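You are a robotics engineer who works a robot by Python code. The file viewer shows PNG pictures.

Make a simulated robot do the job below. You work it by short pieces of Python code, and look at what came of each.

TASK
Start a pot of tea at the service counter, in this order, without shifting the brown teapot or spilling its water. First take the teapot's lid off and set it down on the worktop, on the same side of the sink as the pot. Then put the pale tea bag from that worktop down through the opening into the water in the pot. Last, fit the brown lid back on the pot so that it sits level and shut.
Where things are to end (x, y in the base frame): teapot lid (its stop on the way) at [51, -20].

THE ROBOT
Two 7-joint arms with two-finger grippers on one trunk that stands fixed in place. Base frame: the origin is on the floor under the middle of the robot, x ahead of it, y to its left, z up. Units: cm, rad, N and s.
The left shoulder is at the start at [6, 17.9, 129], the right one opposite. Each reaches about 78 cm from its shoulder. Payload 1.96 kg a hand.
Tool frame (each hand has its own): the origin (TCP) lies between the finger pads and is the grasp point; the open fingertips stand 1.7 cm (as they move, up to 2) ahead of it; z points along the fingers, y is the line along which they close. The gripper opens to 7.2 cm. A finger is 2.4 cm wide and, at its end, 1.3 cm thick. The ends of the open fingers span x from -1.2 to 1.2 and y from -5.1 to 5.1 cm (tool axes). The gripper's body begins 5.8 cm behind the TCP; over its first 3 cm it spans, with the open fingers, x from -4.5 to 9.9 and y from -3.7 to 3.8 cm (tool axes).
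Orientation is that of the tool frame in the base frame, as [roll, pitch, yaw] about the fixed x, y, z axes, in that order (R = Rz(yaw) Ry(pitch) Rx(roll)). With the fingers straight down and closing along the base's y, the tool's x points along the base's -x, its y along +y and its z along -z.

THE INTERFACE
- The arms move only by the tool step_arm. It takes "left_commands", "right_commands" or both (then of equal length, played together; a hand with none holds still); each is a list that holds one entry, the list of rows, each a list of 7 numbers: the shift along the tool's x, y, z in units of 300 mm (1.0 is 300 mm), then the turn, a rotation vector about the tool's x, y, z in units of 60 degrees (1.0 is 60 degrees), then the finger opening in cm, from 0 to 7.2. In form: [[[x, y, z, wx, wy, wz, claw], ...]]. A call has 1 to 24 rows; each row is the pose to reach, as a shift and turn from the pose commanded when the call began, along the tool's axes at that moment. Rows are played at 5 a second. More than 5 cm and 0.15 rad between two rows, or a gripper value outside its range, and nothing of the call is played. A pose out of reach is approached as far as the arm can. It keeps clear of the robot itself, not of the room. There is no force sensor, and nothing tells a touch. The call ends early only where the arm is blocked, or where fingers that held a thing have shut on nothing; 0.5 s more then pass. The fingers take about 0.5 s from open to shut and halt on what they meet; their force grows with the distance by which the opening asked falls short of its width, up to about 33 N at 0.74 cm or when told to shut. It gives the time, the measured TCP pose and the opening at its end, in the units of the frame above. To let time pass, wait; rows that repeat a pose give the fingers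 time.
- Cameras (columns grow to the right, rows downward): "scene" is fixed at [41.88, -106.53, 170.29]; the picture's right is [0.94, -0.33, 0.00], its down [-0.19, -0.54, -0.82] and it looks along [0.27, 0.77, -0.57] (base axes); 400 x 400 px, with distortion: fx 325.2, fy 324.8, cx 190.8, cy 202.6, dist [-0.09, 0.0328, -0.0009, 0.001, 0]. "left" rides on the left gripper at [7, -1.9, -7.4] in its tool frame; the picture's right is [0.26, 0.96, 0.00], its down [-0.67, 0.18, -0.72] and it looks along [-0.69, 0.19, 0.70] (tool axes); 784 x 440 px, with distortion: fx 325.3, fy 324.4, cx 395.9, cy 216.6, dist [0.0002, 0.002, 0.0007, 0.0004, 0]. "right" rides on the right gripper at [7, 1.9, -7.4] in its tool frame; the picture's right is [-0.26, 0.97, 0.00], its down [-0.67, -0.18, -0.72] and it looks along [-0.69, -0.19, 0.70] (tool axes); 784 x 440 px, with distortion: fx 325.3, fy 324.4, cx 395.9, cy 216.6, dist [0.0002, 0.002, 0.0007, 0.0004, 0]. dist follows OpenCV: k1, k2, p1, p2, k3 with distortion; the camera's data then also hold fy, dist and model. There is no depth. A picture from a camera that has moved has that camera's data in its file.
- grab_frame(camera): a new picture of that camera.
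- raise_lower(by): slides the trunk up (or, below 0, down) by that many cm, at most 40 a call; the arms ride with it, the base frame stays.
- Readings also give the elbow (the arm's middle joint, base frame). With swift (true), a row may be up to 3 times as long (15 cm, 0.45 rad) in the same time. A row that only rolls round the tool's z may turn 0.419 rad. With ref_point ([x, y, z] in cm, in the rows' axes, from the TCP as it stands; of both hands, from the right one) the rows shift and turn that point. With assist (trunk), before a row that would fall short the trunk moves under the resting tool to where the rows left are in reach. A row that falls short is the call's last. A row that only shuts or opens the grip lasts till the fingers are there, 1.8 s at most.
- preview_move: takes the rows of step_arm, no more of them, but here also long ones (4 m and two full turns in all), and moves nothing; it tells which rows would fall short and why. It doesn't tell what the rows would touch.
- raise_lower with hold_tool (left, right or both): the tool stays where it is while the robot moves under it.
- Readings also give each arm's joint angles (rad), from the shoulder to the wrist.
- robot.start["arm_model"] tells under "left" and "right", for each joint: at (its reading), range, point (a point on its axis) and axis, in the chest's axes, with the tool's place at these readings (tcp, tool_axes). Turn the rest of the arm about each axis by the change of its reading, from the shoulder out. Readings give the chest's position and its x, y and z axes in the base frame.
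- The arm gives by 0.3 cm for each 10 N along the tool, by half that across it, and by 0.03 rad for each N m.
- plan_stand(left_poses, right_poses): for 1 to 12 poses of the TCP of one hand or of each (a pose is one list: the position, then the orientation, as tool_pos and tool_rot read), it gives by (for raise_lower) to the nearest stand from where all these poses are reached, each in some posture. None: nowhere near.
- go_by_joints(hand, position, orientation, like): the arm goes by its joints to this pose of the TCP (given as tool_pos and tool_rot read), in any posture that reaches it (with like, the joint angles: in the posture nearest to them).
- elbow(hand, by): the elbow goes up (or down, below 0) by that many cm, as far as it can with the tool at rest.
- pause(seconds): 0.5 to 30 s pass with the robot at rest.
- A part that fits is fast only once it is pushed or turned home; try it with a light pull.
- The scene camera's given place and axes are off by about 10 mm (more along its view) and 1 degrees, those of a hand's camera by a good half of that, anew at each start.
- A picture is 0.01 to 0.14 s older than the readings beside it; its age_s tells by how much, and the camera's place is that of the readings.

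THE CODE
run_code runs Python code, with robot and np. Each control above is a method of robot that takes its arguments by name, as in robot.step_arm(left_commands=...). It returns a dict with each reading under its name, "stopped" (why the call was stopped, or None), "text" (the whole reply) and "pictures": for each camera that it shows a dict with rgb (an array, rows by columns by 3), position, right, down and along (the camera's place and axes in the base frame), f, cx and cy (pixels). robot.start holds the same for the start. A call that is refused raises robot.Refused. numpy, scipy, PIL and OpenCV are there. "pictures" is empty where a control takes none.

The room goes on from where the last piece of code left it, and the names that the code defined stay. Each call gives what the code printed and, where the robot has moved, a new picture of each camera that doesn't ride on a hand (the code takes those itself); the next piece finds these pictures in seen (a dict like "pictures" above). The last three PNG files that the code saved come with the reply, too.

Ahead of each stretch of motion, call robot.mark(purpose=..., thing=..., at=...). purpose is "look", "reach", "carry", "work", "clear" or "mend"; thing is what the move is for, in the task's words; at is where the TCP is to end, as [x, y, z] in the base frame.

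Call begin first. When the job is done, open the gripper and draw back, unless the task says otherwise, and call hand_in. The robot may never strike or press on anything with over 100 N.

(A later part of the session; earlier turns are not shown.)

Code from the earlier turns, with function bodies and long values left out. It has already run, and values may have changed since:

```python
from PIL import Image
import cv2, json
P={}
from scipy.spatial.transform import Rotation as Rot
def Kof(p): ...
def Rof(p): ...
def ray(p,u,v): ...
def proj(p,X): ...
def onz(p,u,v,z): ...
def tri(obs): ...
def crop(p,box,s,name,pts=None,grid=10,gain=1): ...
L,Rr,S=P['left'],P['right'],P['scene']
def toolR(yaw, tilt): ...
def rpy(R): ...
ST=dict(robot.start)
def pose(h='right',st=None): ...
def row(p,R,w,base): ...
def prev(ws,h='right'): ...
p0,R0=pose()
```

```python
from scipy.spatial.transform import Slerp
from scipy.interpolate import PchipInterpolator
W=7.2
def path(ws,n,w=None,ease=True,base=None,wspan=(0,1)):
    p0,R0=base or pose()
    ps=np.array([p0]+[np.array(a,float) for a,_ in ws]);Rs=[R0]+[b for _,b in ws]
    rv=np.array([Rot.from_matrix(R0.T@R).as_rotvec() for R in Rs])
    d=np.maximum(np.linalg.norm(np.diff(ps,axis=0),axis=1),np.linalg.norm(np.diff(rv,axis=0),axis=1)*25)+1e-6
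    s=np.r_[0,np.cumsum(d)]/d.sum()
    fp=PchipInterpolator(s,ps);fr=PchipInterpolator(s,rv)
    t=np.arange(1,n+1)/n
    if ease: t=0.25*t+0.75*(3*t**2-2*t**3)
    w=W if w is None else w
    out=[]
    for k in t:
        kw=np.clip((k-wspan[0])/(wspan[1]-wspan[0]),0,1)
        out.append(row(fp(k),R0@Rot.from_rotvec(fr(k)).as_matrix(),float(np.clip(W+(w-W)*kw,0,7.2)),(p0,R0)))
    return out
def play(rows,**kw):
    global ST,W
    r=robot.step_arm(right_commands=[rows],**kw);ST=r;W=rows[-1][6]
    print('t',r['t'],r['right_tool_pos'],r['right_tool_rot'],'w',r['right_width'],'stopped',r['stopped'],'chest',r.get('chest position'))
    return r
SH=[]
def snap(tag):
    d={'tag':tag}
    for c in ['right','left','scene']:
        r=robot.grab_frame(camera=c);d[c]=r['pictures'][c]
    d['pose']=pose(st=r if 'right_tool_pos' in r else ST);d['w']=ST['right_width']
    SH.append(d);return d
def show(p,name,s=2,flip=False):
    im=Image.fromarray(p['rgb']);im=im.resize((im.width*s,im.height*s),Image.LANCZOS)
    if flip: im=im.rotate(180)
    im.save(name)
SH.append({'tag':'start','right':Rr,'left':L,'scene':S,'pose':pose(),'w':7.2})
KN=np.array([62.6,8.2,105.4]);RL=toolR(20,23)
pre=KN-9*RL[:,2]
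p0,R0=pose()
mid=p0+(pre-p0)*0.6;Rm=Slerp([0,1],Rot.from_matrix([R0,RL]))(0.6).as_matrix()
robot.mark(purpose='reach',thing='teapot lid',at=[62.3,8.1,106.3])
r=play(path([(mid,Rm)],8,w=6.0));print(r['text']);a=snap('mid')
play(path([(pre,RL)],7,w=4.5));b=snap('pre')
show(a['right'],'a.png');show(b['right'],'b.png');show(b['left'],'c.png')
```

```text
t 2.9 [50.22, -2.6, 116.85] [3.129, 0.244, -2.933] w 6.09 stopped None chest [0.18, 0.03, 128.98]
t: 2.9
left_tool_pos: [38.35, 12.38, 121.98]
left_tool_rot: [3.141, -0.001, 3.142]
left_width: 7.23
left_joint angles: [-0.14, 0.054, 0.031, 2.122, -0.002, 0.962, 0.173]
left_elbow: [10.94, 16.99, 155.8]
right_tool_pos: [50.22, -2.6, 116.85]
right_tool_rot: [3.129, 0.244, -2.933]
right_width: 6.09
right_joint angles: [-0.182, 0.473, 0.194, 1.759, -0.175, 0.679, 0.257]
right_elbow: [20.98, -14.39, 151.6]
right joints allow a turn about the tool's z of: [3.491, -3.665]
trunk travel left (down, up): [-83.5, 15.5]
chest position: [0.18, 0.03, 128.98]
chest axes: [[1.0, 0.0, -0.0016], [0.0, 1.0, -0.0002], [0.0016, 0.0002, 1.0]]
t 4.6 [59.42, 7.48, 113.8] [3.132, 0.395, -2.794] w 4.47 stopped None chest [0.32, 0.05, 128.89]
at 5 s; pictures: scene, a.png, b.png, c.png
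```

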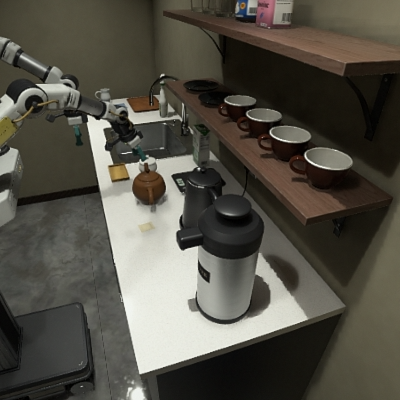

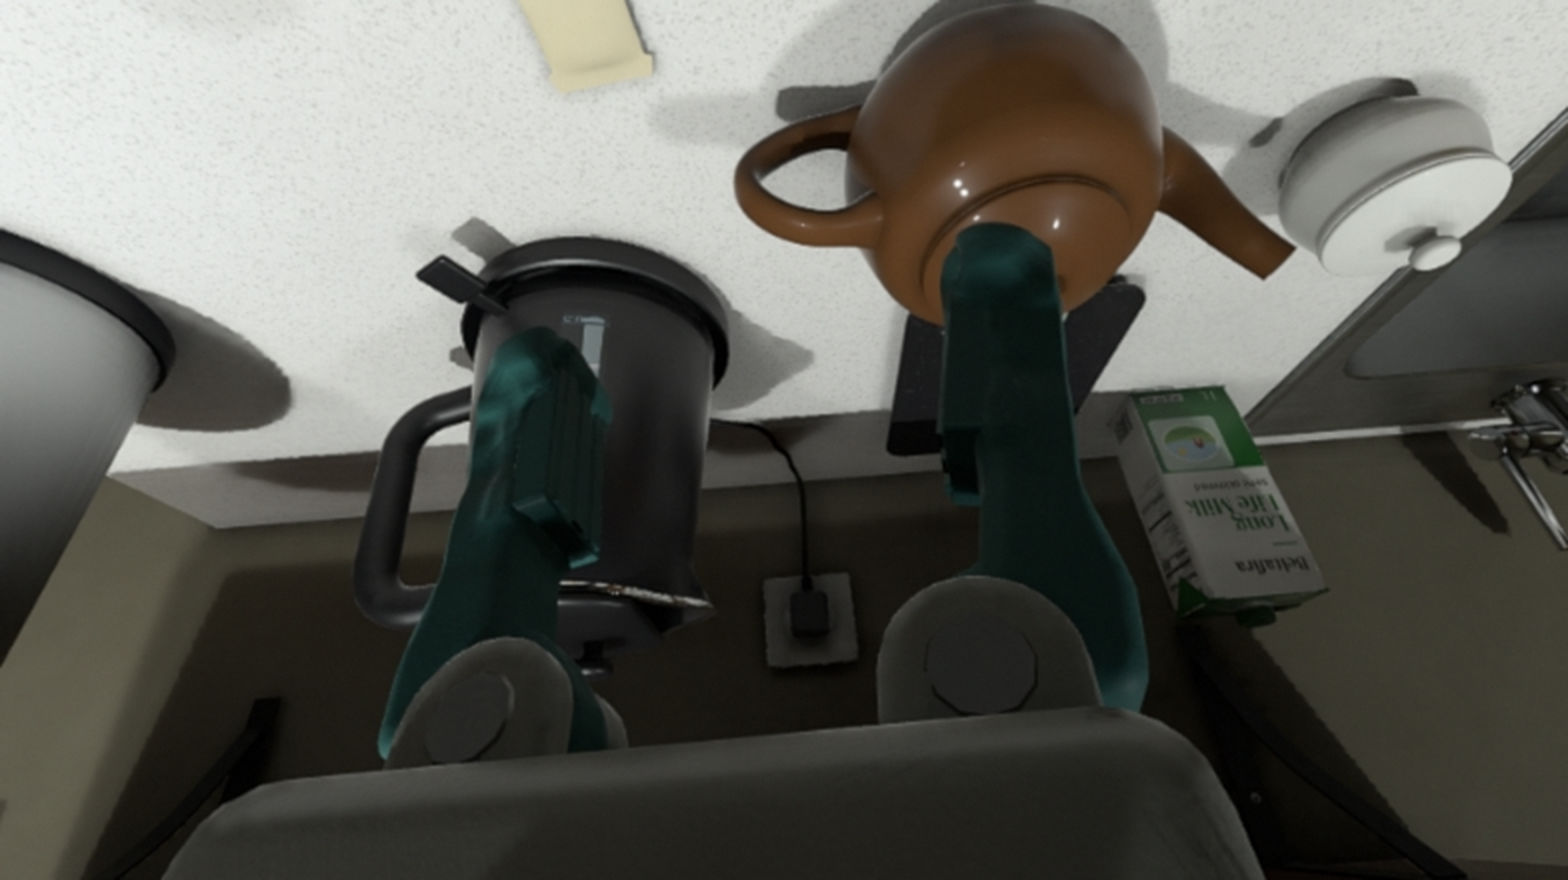

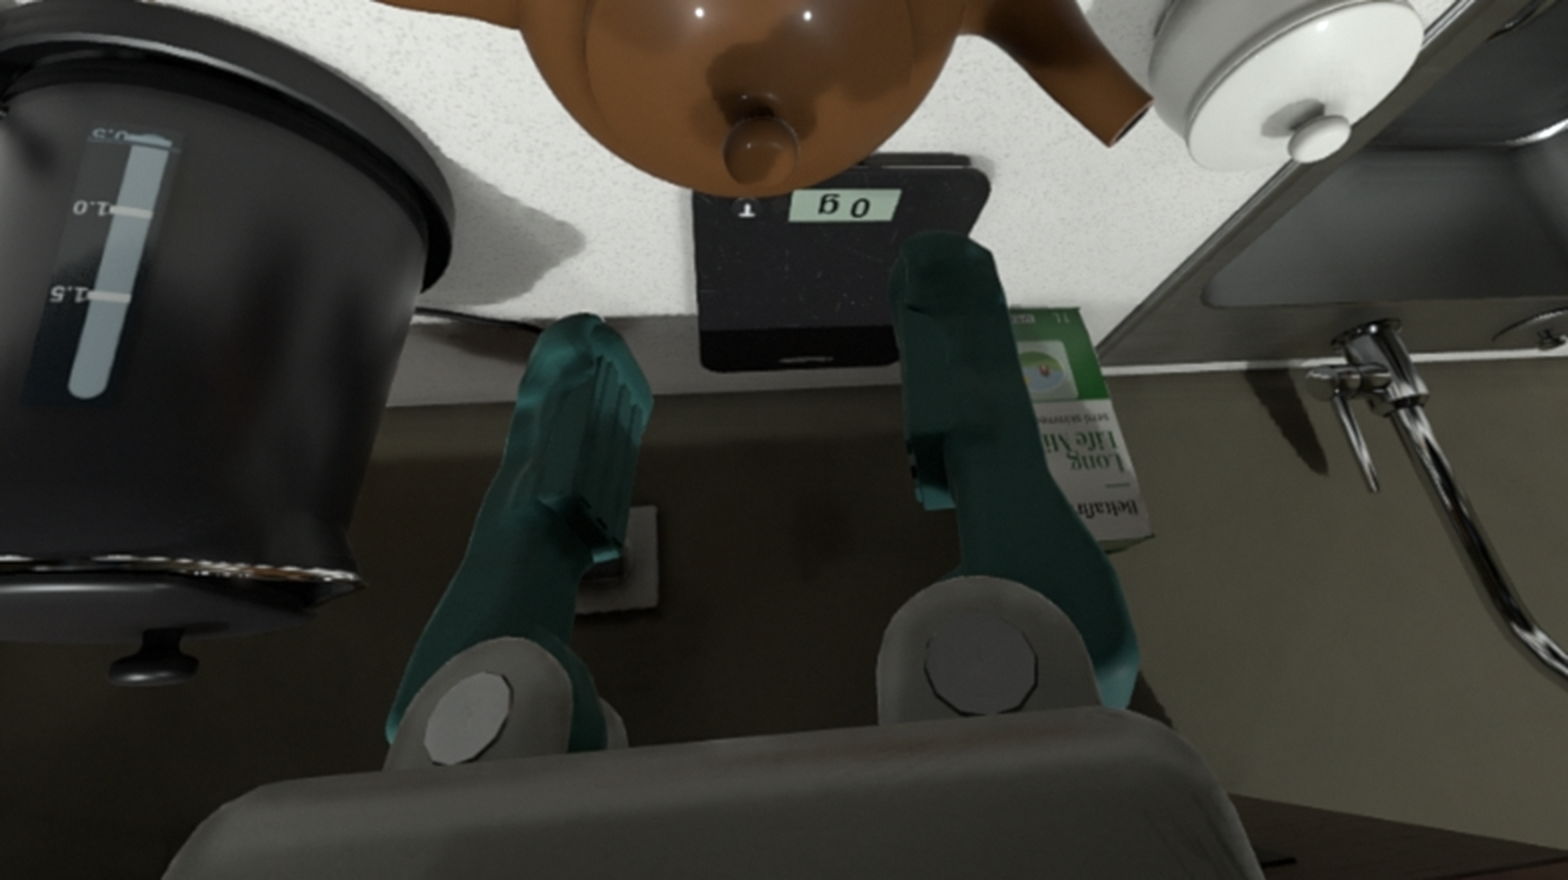

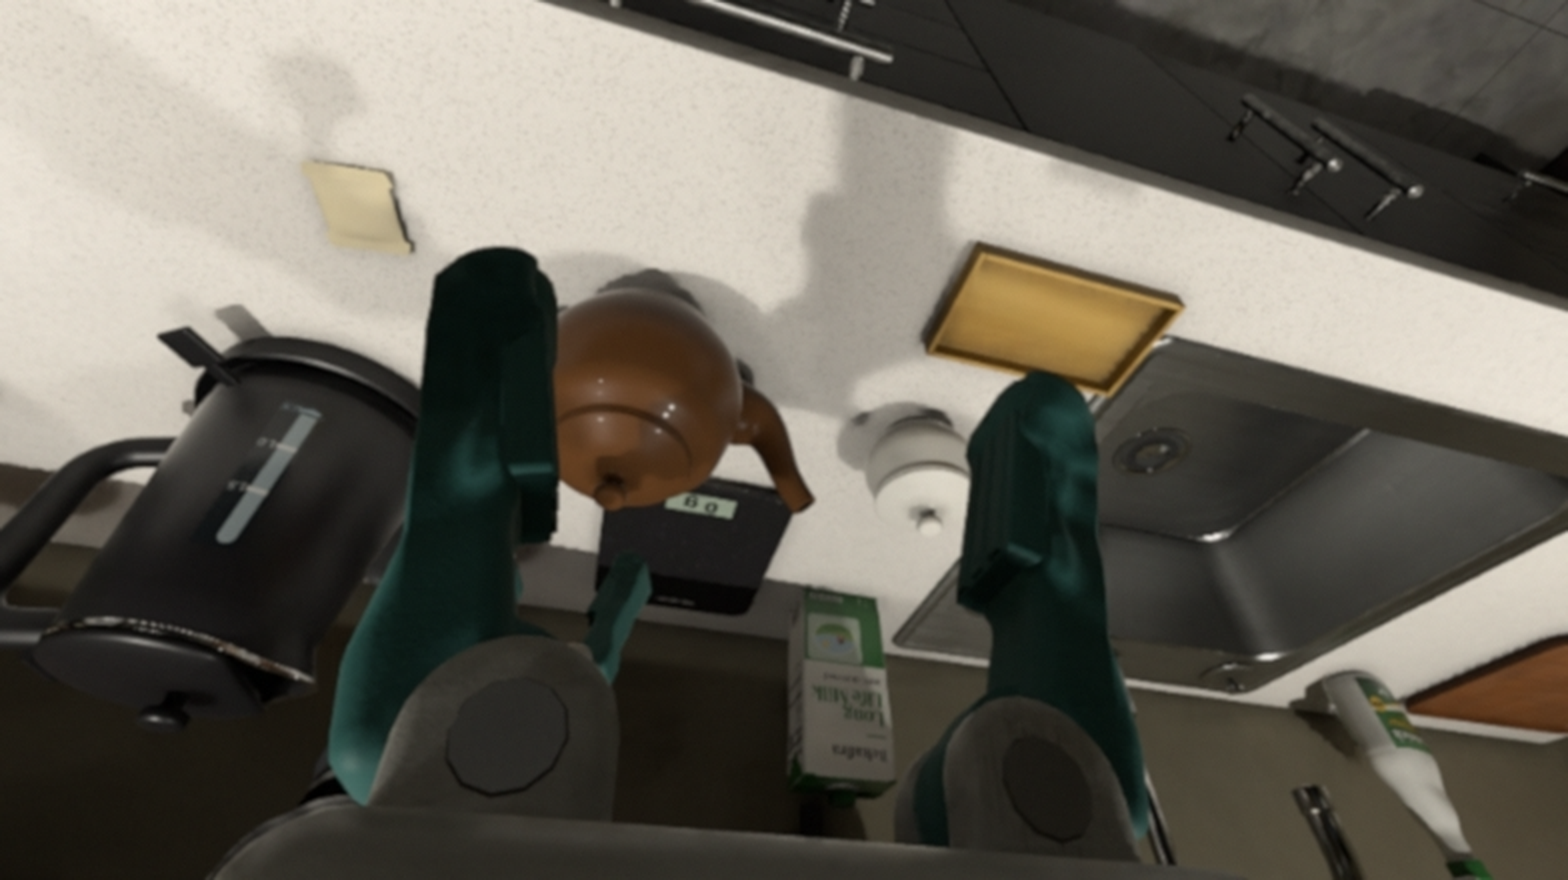

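```python
def topdown(p,z=91.3,box=(42,105,-60,40),res=0.08):
    xs=np.arange(box[0],box[1],res);ys=np.arange(box[2],box[3],res)
    X,Y=np.meshgrid(xs,ys,indexing='ij')
    c=(np.stack([X,Y,np.full_like(X,z)],-1)-p['position'])@Rof(p)
    x=c[...,0]/c[...,2];y=c[...,1]/c[...,2];k1,k2,p1,p2,k3=p['dist'];r2=x*x+y*y;g=1+k1*r2+k2*r2**2
    u=(x*g+2*p1*x*y+p2*(r2+2*x*x))*p['f']+p['cx'];v=(y*g+p1*(r2+2*y*y)+2*p2*x*y)*p['fy']+p['cy']
    u[c[...,2]<1]=-9
    return cv2.remap(p['rgb'],u.astype('f4'),v.astype('f4'),cv2.INTER_CUBIC),u,v
def planematch(pa,pb,step=30,h=24,srch=25,thr=0.45):
    A,ua,va=topdown(pa);B,ub,vb=topdown(pb)
    def hp(I):
        g=I.astype('f4').mean(2);m=(g>150)&(np.ptp(I.astype(int),axis=2)<32)
        return cv2.GaussianBlur(g,(0,0),1.0)-cv2.GaussianBlur(g,(0,0),4),m
    a,ma=hp(A);b,mb=hp(B);out=[]
    for i in range(h+srch,a.shape[0]-h-srch,step):
        for j in range(h+srch,a.shape[1]-h-srch,step):
            if ma[i-h-4:i+h+5,j-h-4:j+h+5].all() and mb[i-h-8:i+h+9,j-h-8:j+h+9].all():
                T=np.clip(a[i-h:i+h+1,j-h:j+h+1],-5,5)
                c=cv2.matchTemplate(np.clip(b[i-h-srch:i+h+srch+1,j-h-srch:j+h+srch+1],-5,5),T,cv2.TM_CCOEFF_NORMED)
                k,l=np.unravel_index(c.argmax(),c.shape)
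                c2=c.copy();c2[max(k-4,0):k+5,max(l-4,0):l+5]=0
                if c.max()>thr and c2.max()<0.75*c.max() and 0<k<2*srch and 0<l<2*srch:
                    dk=0.5*(c[k-1,l]-c[k+1,l])/(c[k-1,l]-2*c[k,l]+c[k+1,l]);dl=0.5*(c[k,l-1]-c[k,l+1])/(c[k,l-1]-2*c[k,l]+c[k,l+1])
                    q=proj(pb,[42+(i+k+dk-srch)*.08,-60+(j+l+dl-srch)*.08,91.3])[0]
                    out.append((ua[i,j],va[i,j],q[0],q[1],(k+dk-srch)*.08,(l+dl-srch)*.08,c.max()))
    return np.array(out)
M={}
for k in [((0,'right'),(1,'right')),((1,'right'),(2,'right')),((0,'right'),(2,'right')),((0,'right'),(0,'left')),((1,'right'),(0,'left')),((2,'right'),(0,'left'))]:
    m=planematch(SH[k[0][0]][k[0][1]],SH[k[1][0]][k[1][1]]);M[k]=m
    print(k,len(m),m[:,4:].mean(0) if len(m) else '',m[:,4:].std(0) if len(m) else '')
crop(SH[2]['right'],(330,20,730,130),4,'a.png',gain=1.4)
crop(SH[2]['right'],(190,100,580,400),4,'b.png',gain=2)
crop(SH[1]['right'],(540,90,784,320),5,'c.png',gain=1.2)
for s in SH:
    p0,R0=s['pose'];print(p0,R0.T@(s['right']['position']-p0),Rot.from_matrix(R0.T@Rof(s['right'])).as_rotvec()*57.3)
```

```text
((0, 'right'), (1, 'right')) 66 [0.09 0.36 0.75] [0.17 0.24 0.08]
((1, 'right'), (2, 'right')) 11 [ 0.03 -0.11  0.66] [0.03 0.07 0.07]
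((0, 'right'), (2, 'right')) 7 [-0.23 -0.29  0.66] [0.05 0.04 0.09]
((0, 'right'), (0, 'left')) 81 [0.64 0.29 0.79] [0.09 0.15 0.13]
((1, 'right'), (0, 'left')) 43 [ 0.7  -0.02  0.71] [0.17 0.44 0.12]
((2, 'right'), (0, 'left')) 5 [0.87 0.74 0.54] [0.06 0.02 0.06]
[ 36.73 -16.44 121.85] [ 7.09  1.85 -7.4 ] [-31.88 -41.71  98.8 ]
[ 50.22  -2.6  116.85] [ 6.92  1.9  -7.33] [-31.76 -41.69  98.77]
[ 59.42   7.48 113.8 ] [ 7.06  1.69 -7.4 ] [-31.75 -41.75  98.89]
at 5 s; pictures: a.png, b.png, c.png
```

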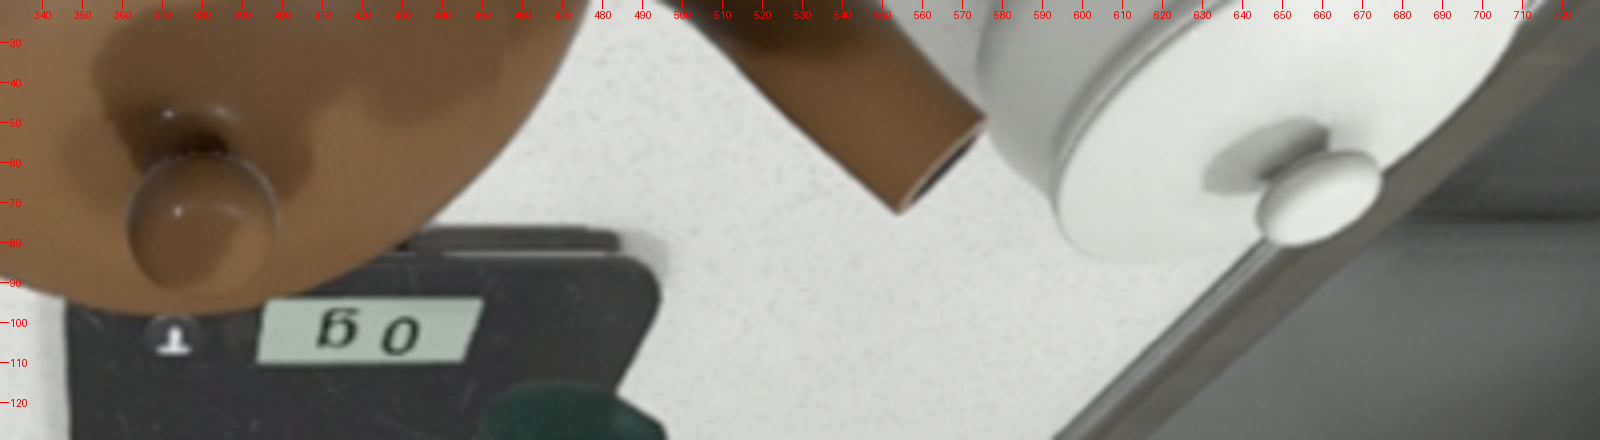

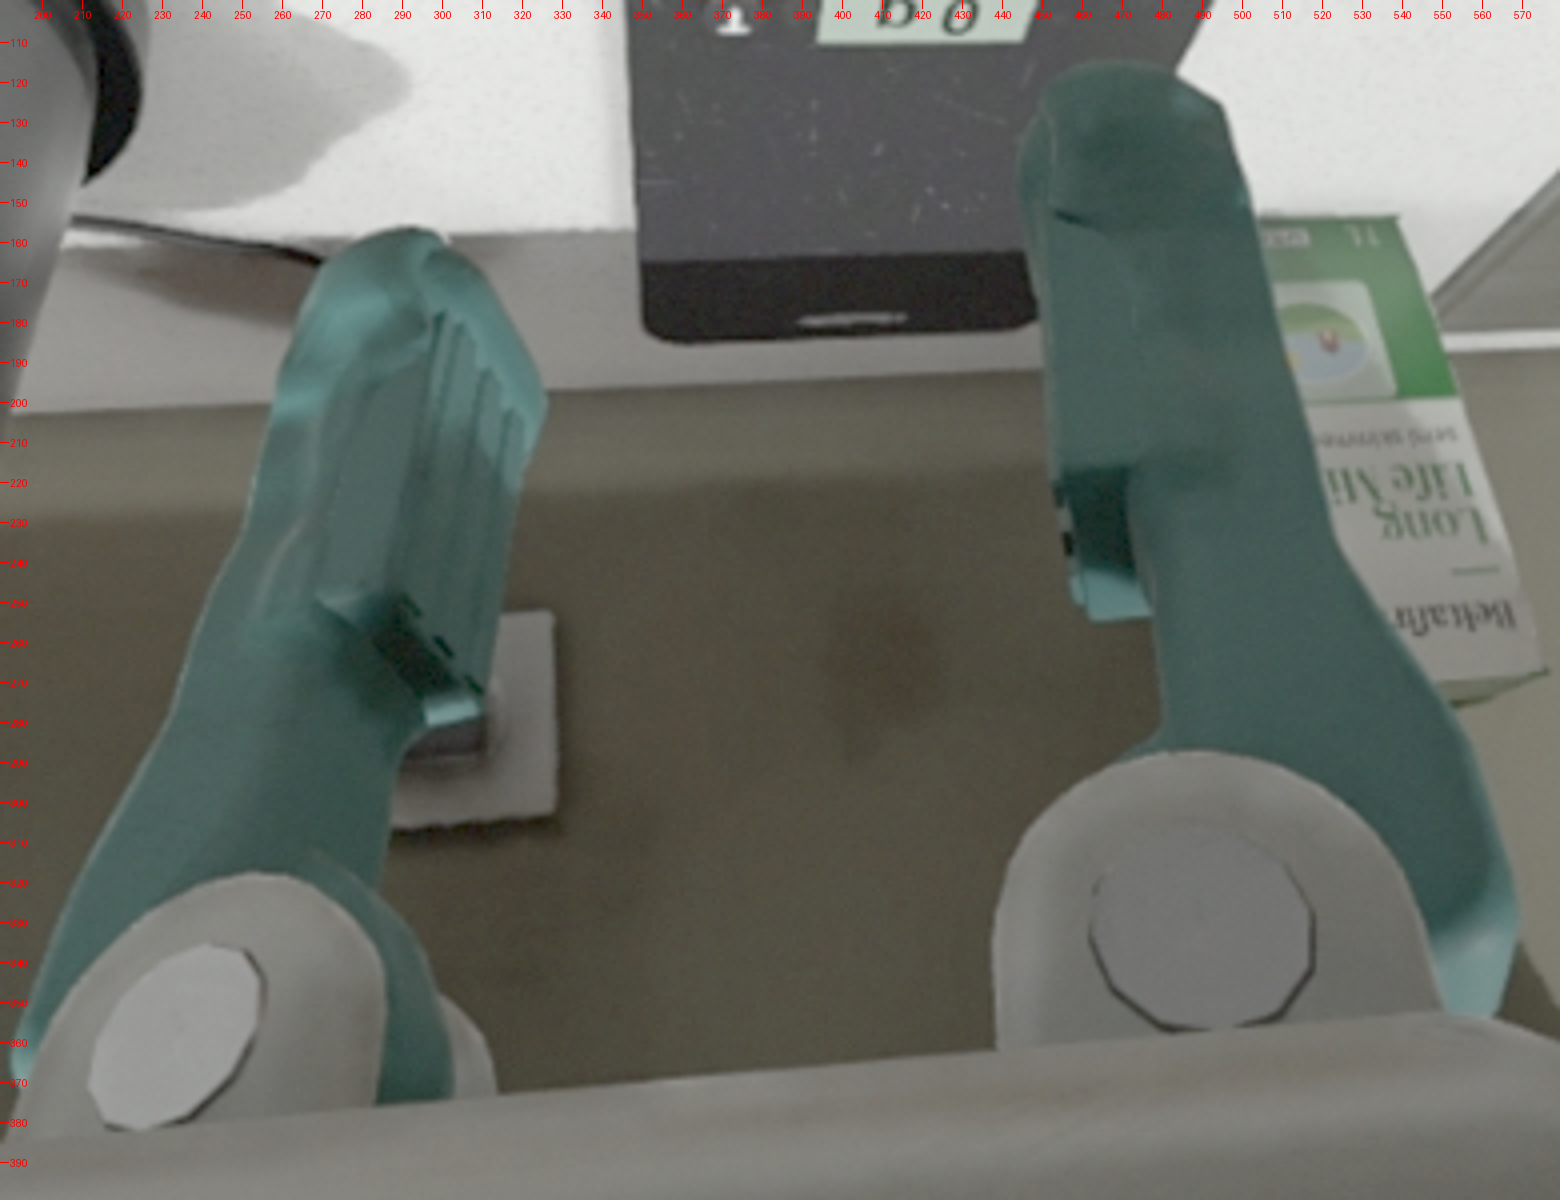

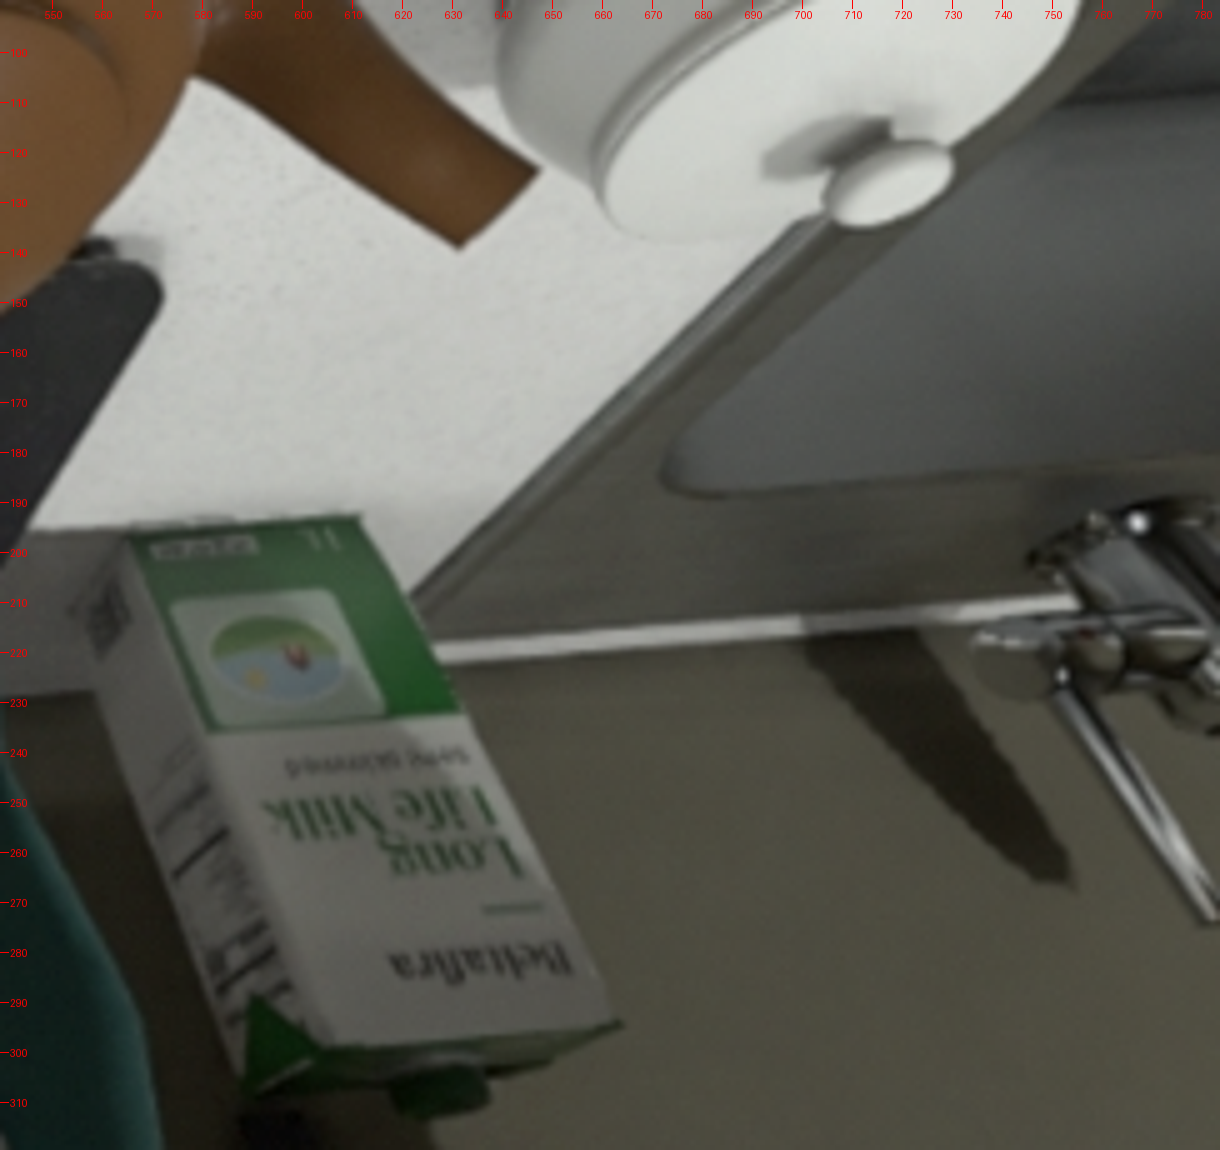

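```python
crop(SH[0]['left'],(190,110,600,440),4,'a.png',gain=2)
crop(SH[0]['right'],(680,230,784,340),8,'b.png',gain=1.2)
```

```text
at 5 s; pictures: a.png, b.png
```

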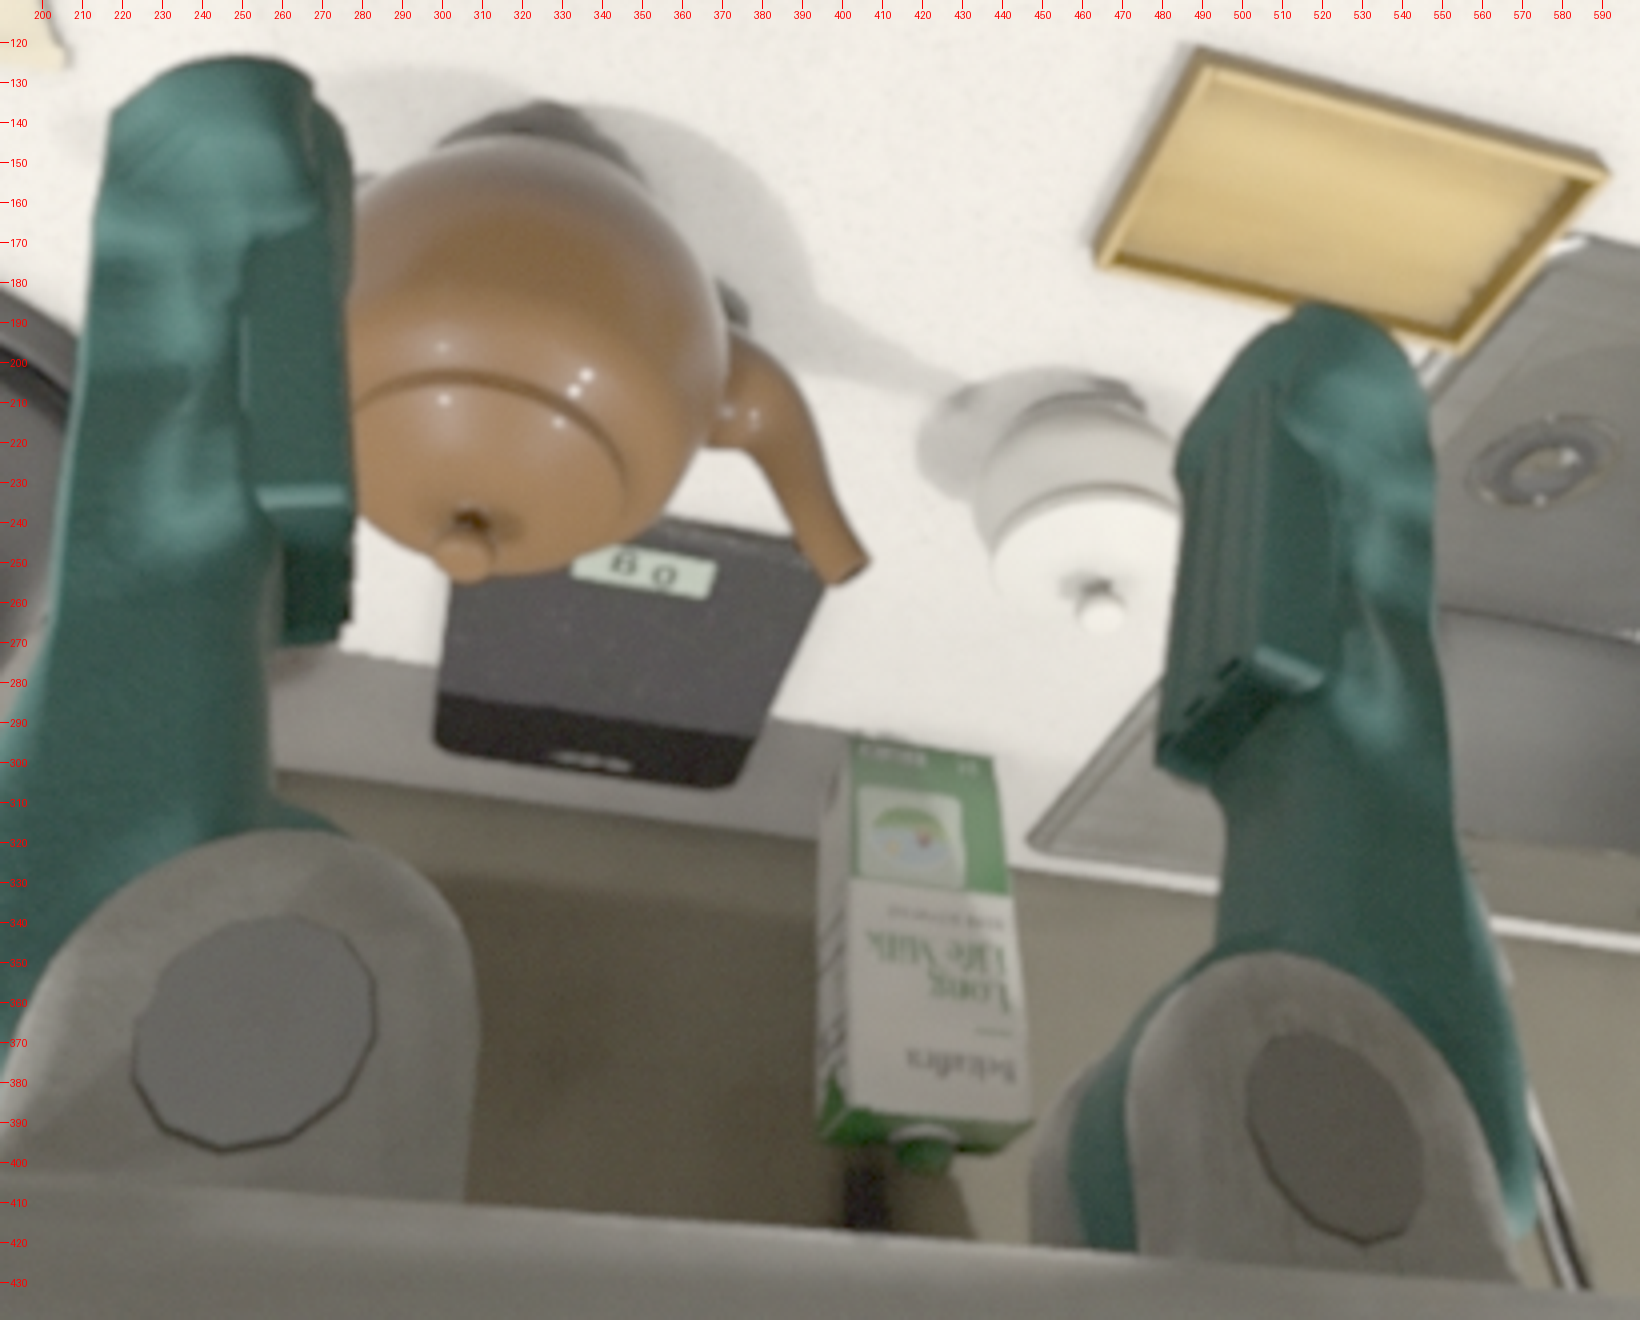

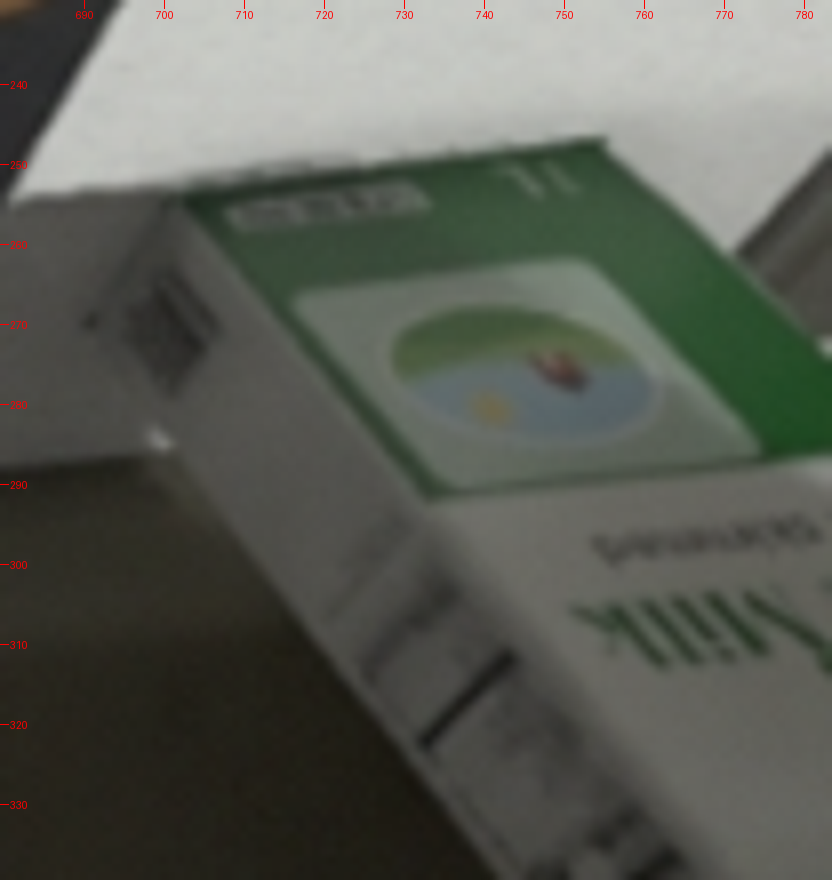

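```python
from scipy.optimize import least_squares
NOM={'right':(np.array([7,1.9,-7.4]),Rot.from_matrix([s['pose'][1].T@Rof(s['right']) for s in SH]).mean().as_matrix())}
lp=pose('left',robot.start)
NOM['left']=(np.array([7,-1.9,-7.4]),Rot.from_matrix(lp[1].T@Rof(L)).as_matrix())
def toolpose(i,c):
    p=SH[i][c];R=Rot.from_matrix(Rof(p)@NOM[c][1].T).as_matrix();t=p['position']-R@NOM[c][0]
    t2,R2=SH[i]['pose'] if c=='right' else lp
    return (t+t2)/2,Rot.from_matrix([R,R2]).mean().as_matrix()
def mk(p,t,R):
    q=dict(p);q['position']=t;q['right'],q['down'],q['along']=R.T;return q
def rays(p,uv):
    x=cv2.undistortPoints(np.array(uv,float).reshape(-1,1,2),Kof(p),np.array(p['dist'],float))[:,0]
    return np.c_[x,np.ones(len(x))]@Rof(p).T
LM={'knob':{(0,'left'):(305.2,248.7),(0,'right'):(677.7,224),(2,'right'):(379.8,74.3)},
'sugar':{(0,'left'):(465,262.5),(1,'right'):(717,126),(2,'right'):(659.3,68.8)},
'spout':{(0,'left'):(402.5,252.7),(0,'right'):(781,195),(1,'right'):(639.2,131.6),(2,'right'):(565,61)},
'red':{(0,'left'):(420.3,319),(0,'right'):(749.5,275.8),(1,'right'):(598.6,220.8),(2,'right'):(521.5,185.2)},
'mtop':{(0,'left'):(448,390),(1,'right'):(664,294),(2,'right'):(576.3,267)},
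'mbot':{(0,'left'):(437.5,298.3),(0,'right'):(755,246.7),(1,'right'):(611.3,192.5),(2,'right'):(539,153.3)},
'disp':{(0,'left'):(366.3,259.2),(2,'right'):(445.3,109.8)},
}
FG={'right':{('hub',-1,1):(233.5,358.7),('hub',1,1):(490,331.3),('pad',-1,1):(262.7,249),('pad',-1,-1):(290.5,280.5),('pad',1,1):(481,209.5),('pad',1,-1):(486,250.5)},
'left':{('hub',-1,1):(253,367.5),('hub',1,1):(523,393.5),('pad',-1,1):(276,231),('pad',-1,-1):(274.3,270),('pad',1,1):(503,271),('pad',1,-1):(478,300)}}
def ba(extra=None):
    global CAL,CAM,ZT,LMX,TP
    views=sorted({v for k in M for v in k if len(M[k])}|{v for l in LM.values() for v in l})
    tp={v:toolpose(*v) for v in views};names=list(LM)
    x0=np.r_[np.zeros(12),91.3,1.4,2.4,-4.9,0.9,3.2,-1.3,np.zeros(6*len(views)),np.concatenate([tri([(SH[v[0]][v[1]],*uv) for v,uv in LM[n].items()])[0] for n in names])]
    def un(x):
        cal={c:(NOM[c][0]+x[6*i:6*i+3],NOM[c][1]@Rot.from_rotvec(x[6*i+3:6*i+6]).as_matrix()) for i,c in enumerate(['right','left'])}
        cam={};tt={}
        for i,v in enumerate(views):
            e=x[19+6*i:25+6*i];t=tp[v][0]+e[:3];R=Rot.from_rotvec(e[3:]).as_matrix()@tp[v][1];tt[v]=(t,R)
            cam[v]=mk(SH[v[0]][v[1]],t+R@cal[v[1]][0],R@cal[v[1]][1])
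        return cal,cam,dict(zip(names,x[19+6*len(views):].reshape(-1,3))),tt
    def f(x):
        cal,cam,X,tt=un(x)
        r=[x[:12]/np.tile([.35]*3+[.006]*3,2),x[19:19+6*len(views)]/np.tile([.06]*3+[.001]*3,len(views))]
        for (a,b),m in M.items():
            if len(m)==0: continue
            d=rays(cam[a],m[:,:2]);o=cam[a]['position'];Q=o+d*((x[12]-o[2])/d[:,2])[:,None]
            r.append((proj(cam[b],Q)-m[:,2:4]).ravel()/0.5)
        for n in names:
            for v,uv in LM[n].items(): r.append((proj(cam[v],X[n])[0]-uv)/0.7)
        for c in FG:
            q=mk(SH[0][c],*cal[c])
            for (n,sy,sx),uv in FG[c].items():
                g=x[13:16] if n=='hub' else x[16:19]
                r.append((proj(q,g*[sx,sy,1])[0]-uv)/1.0)
        return np.concatenate(r)
    s=least_squares(f,x0,loss='soft_l1',f_scale=2,x_scale='jac');x=s.x
    sd=np.sqrt(np.diag(np.linalg.inv(s.jac.T@s.jac)))
    CAL,CAM,LMX,TP=un(x);ZT=x[12]
    print('rms',np.sqrt(np.mean(s.fun**2)),'R',x[:3],sd[:3],x[3:6]*57.3,'L',x[6:9],x[9:12]*57.3,'z',x[12],sd[12],'fing',x[13:19],s.fun[-24:]);print(LMX,sd[19+6*len(views):][:3])
ba()
q=mk(SH[0]['right'],*CAL['right'])
th=np.linspace(-np.pi/2,np.pi/2,9)
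pts=[[1.2*np.sin(t),y,0.5+1.2*np.cos(t)] for t in th for y in(-5.1,-3.8,3.8,5.1)]+[[0,-3.6,0],[0,3.6,0],[0,0,0]]
crop(SH[0]['right'],(190,80,580,300),4,'a.png',pts=proj(q,pts),gain=1.3)
```

```text
rms 0.26842628998511747 R [-0.46  0.49 -0.14] [0.13 0.05 0.2 ] [-0.06 -0.05 -0.32] L [-0.02  0.17  0.4 ] [-0.18  0.06 -0.29] z 90.99301545428594 0.2649448227578646 fing [ 0.89  2.54 -5.04  0.79  2.92 -2.03] [ 0.14  0.28 -0.6   0.38 -0.05 -0.6   0.36 -0.53  0.55  0.15  0.07 -0.47
 -0.55 -0.49  0.12 -0.13 -0.27  0.61  0.78 -0.2   0.71  0.27 -0.69  0.65]
{'knob': array([ 62.38,   8.28, 105.52]), 'sugar': array([66.94, 31.05, 99.96]), 'spout': array([ 64.23,  20.51, 102.32]), 'red': array([91.76, 32.48, 96.92]), 'mtop': array([ 92.08,  37.35, 110.05]), 'mbot': array([91.52, 36.74, 91.49]), 'disp': array([79.86, 18.18, 92.66])} [0.23 0.07 0.25]
at 5 s; pictures: a.png
```

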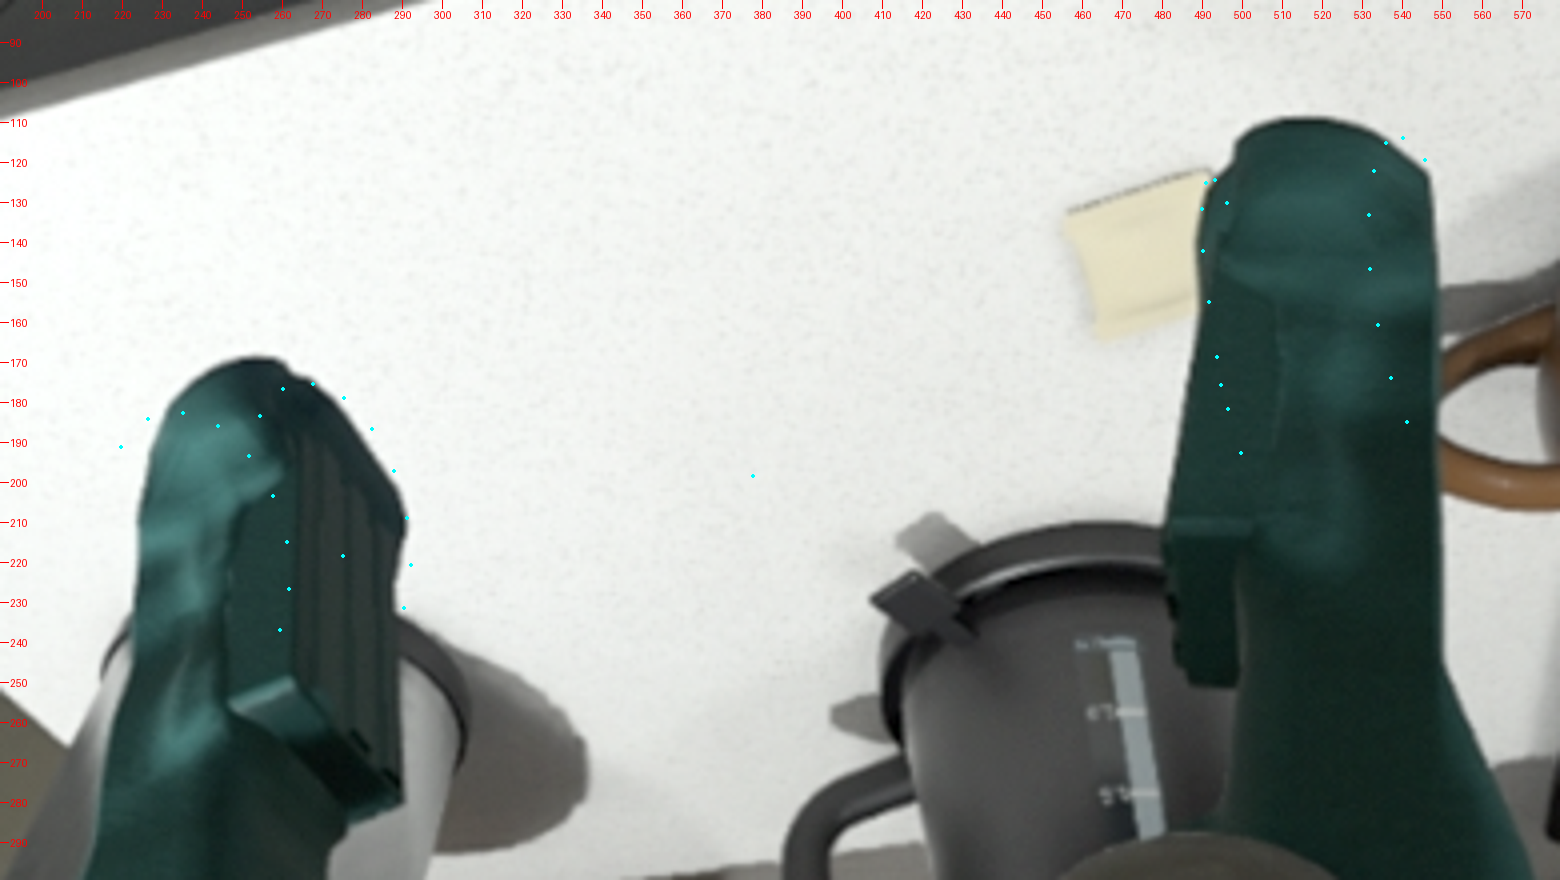

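```python
KN=LMX['knob'].copy()
def cam(i,c):
    i=i%len(SH)
    if (i,c) in CAM: return CAM[(i,c)]
    if c=='left':
        q=dict(CAM[(0,'left')]);q['rgb']=SH[i][c]['rgb'];return q
    t,R=toolpose(i,c);return mk(SH[i][c],t+R@CAL[c][0],R@CAL[c][1])
c2=cam(2,'right');print('knob dia',38.3/325.3*((KN-c2['position'])@c2['along']))
def circ(c,r,z,n=60):
    t=np.linspace(0,2*np.pi,n,endpoint=False);return np.c_[c[0]+r*np.cos(t),c[1]+r*np.sin(t),np.full(n,z)]
obs=[(cam(0,'right'),uv) for uv in [(621,218),(626,205),(640,193),(660,182.5),(685,177.5),(702,180)]]+[(cam(0,'left'),uv) for uv in [(280,212),(300,205),(320,207.5),(337,218),(345,230)]]
def f(x): return [np.linalg.norm(onz(p,*uv,x[3])[:2]-x[:2])-x[2] for p,uv in obs]+list((x[:2]-KN[:2])*2)
s=least_squares(f,[62.4,8.3,4.3,103]);print(s.x,s.fun)
for z in [104,104.3,104.6,104.9]: print(z,[proj(cam(*v),[KN[0],KN[1],z])[0] for v in [(0,'right'),(2,'right'),(0,'left')]])
pts=np.r_[circ(s.x,s.x[2],s.x[3]),circ(KN,.92,KN[2],16),[[KN[0],KN[1],104.3]]]
crop(SH[0]['right'],(560,100,730,250),7,'a.png',pts=proj(cam(0,'right'),pts),gain=1.3)
crop(SH[1]['right'],(410,0,600,180),6,'b.png',pts=proj(cam(1,'right'),pts),gain=1.3)
crop(SH[2]['right'],(250,0,500,110),6,'c.png',pts=proj(cam(2,'right'),pts),gain=1.3)
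```

```text
knob dia 1.9069176450944383
[ 62.41   8.28   4.21 102.83] [ 0.04  0.08 -0.01  0.02 -0.04 -0.   -0.09 -0.04  0.03 -0.05  0.07  0.04
  0.01]
104 [array([669.52, 213.76]), array([377.42,  52.62]), array([307.53, 237.15])]
104.3 [array([671.12, 215.71]), array([377.89,  56.86]), array([307.03, 239.09])]
104.6 [array([672.75, 217.67]), array([378.37,  61.16]), array([306.53, 241.06])]
104.9 [array([674.4 , 219.66]), array([378.85,  65.52]), array([306.03, 243.05])]
at 5 s; pictures: a.png, b.png, c.png
```

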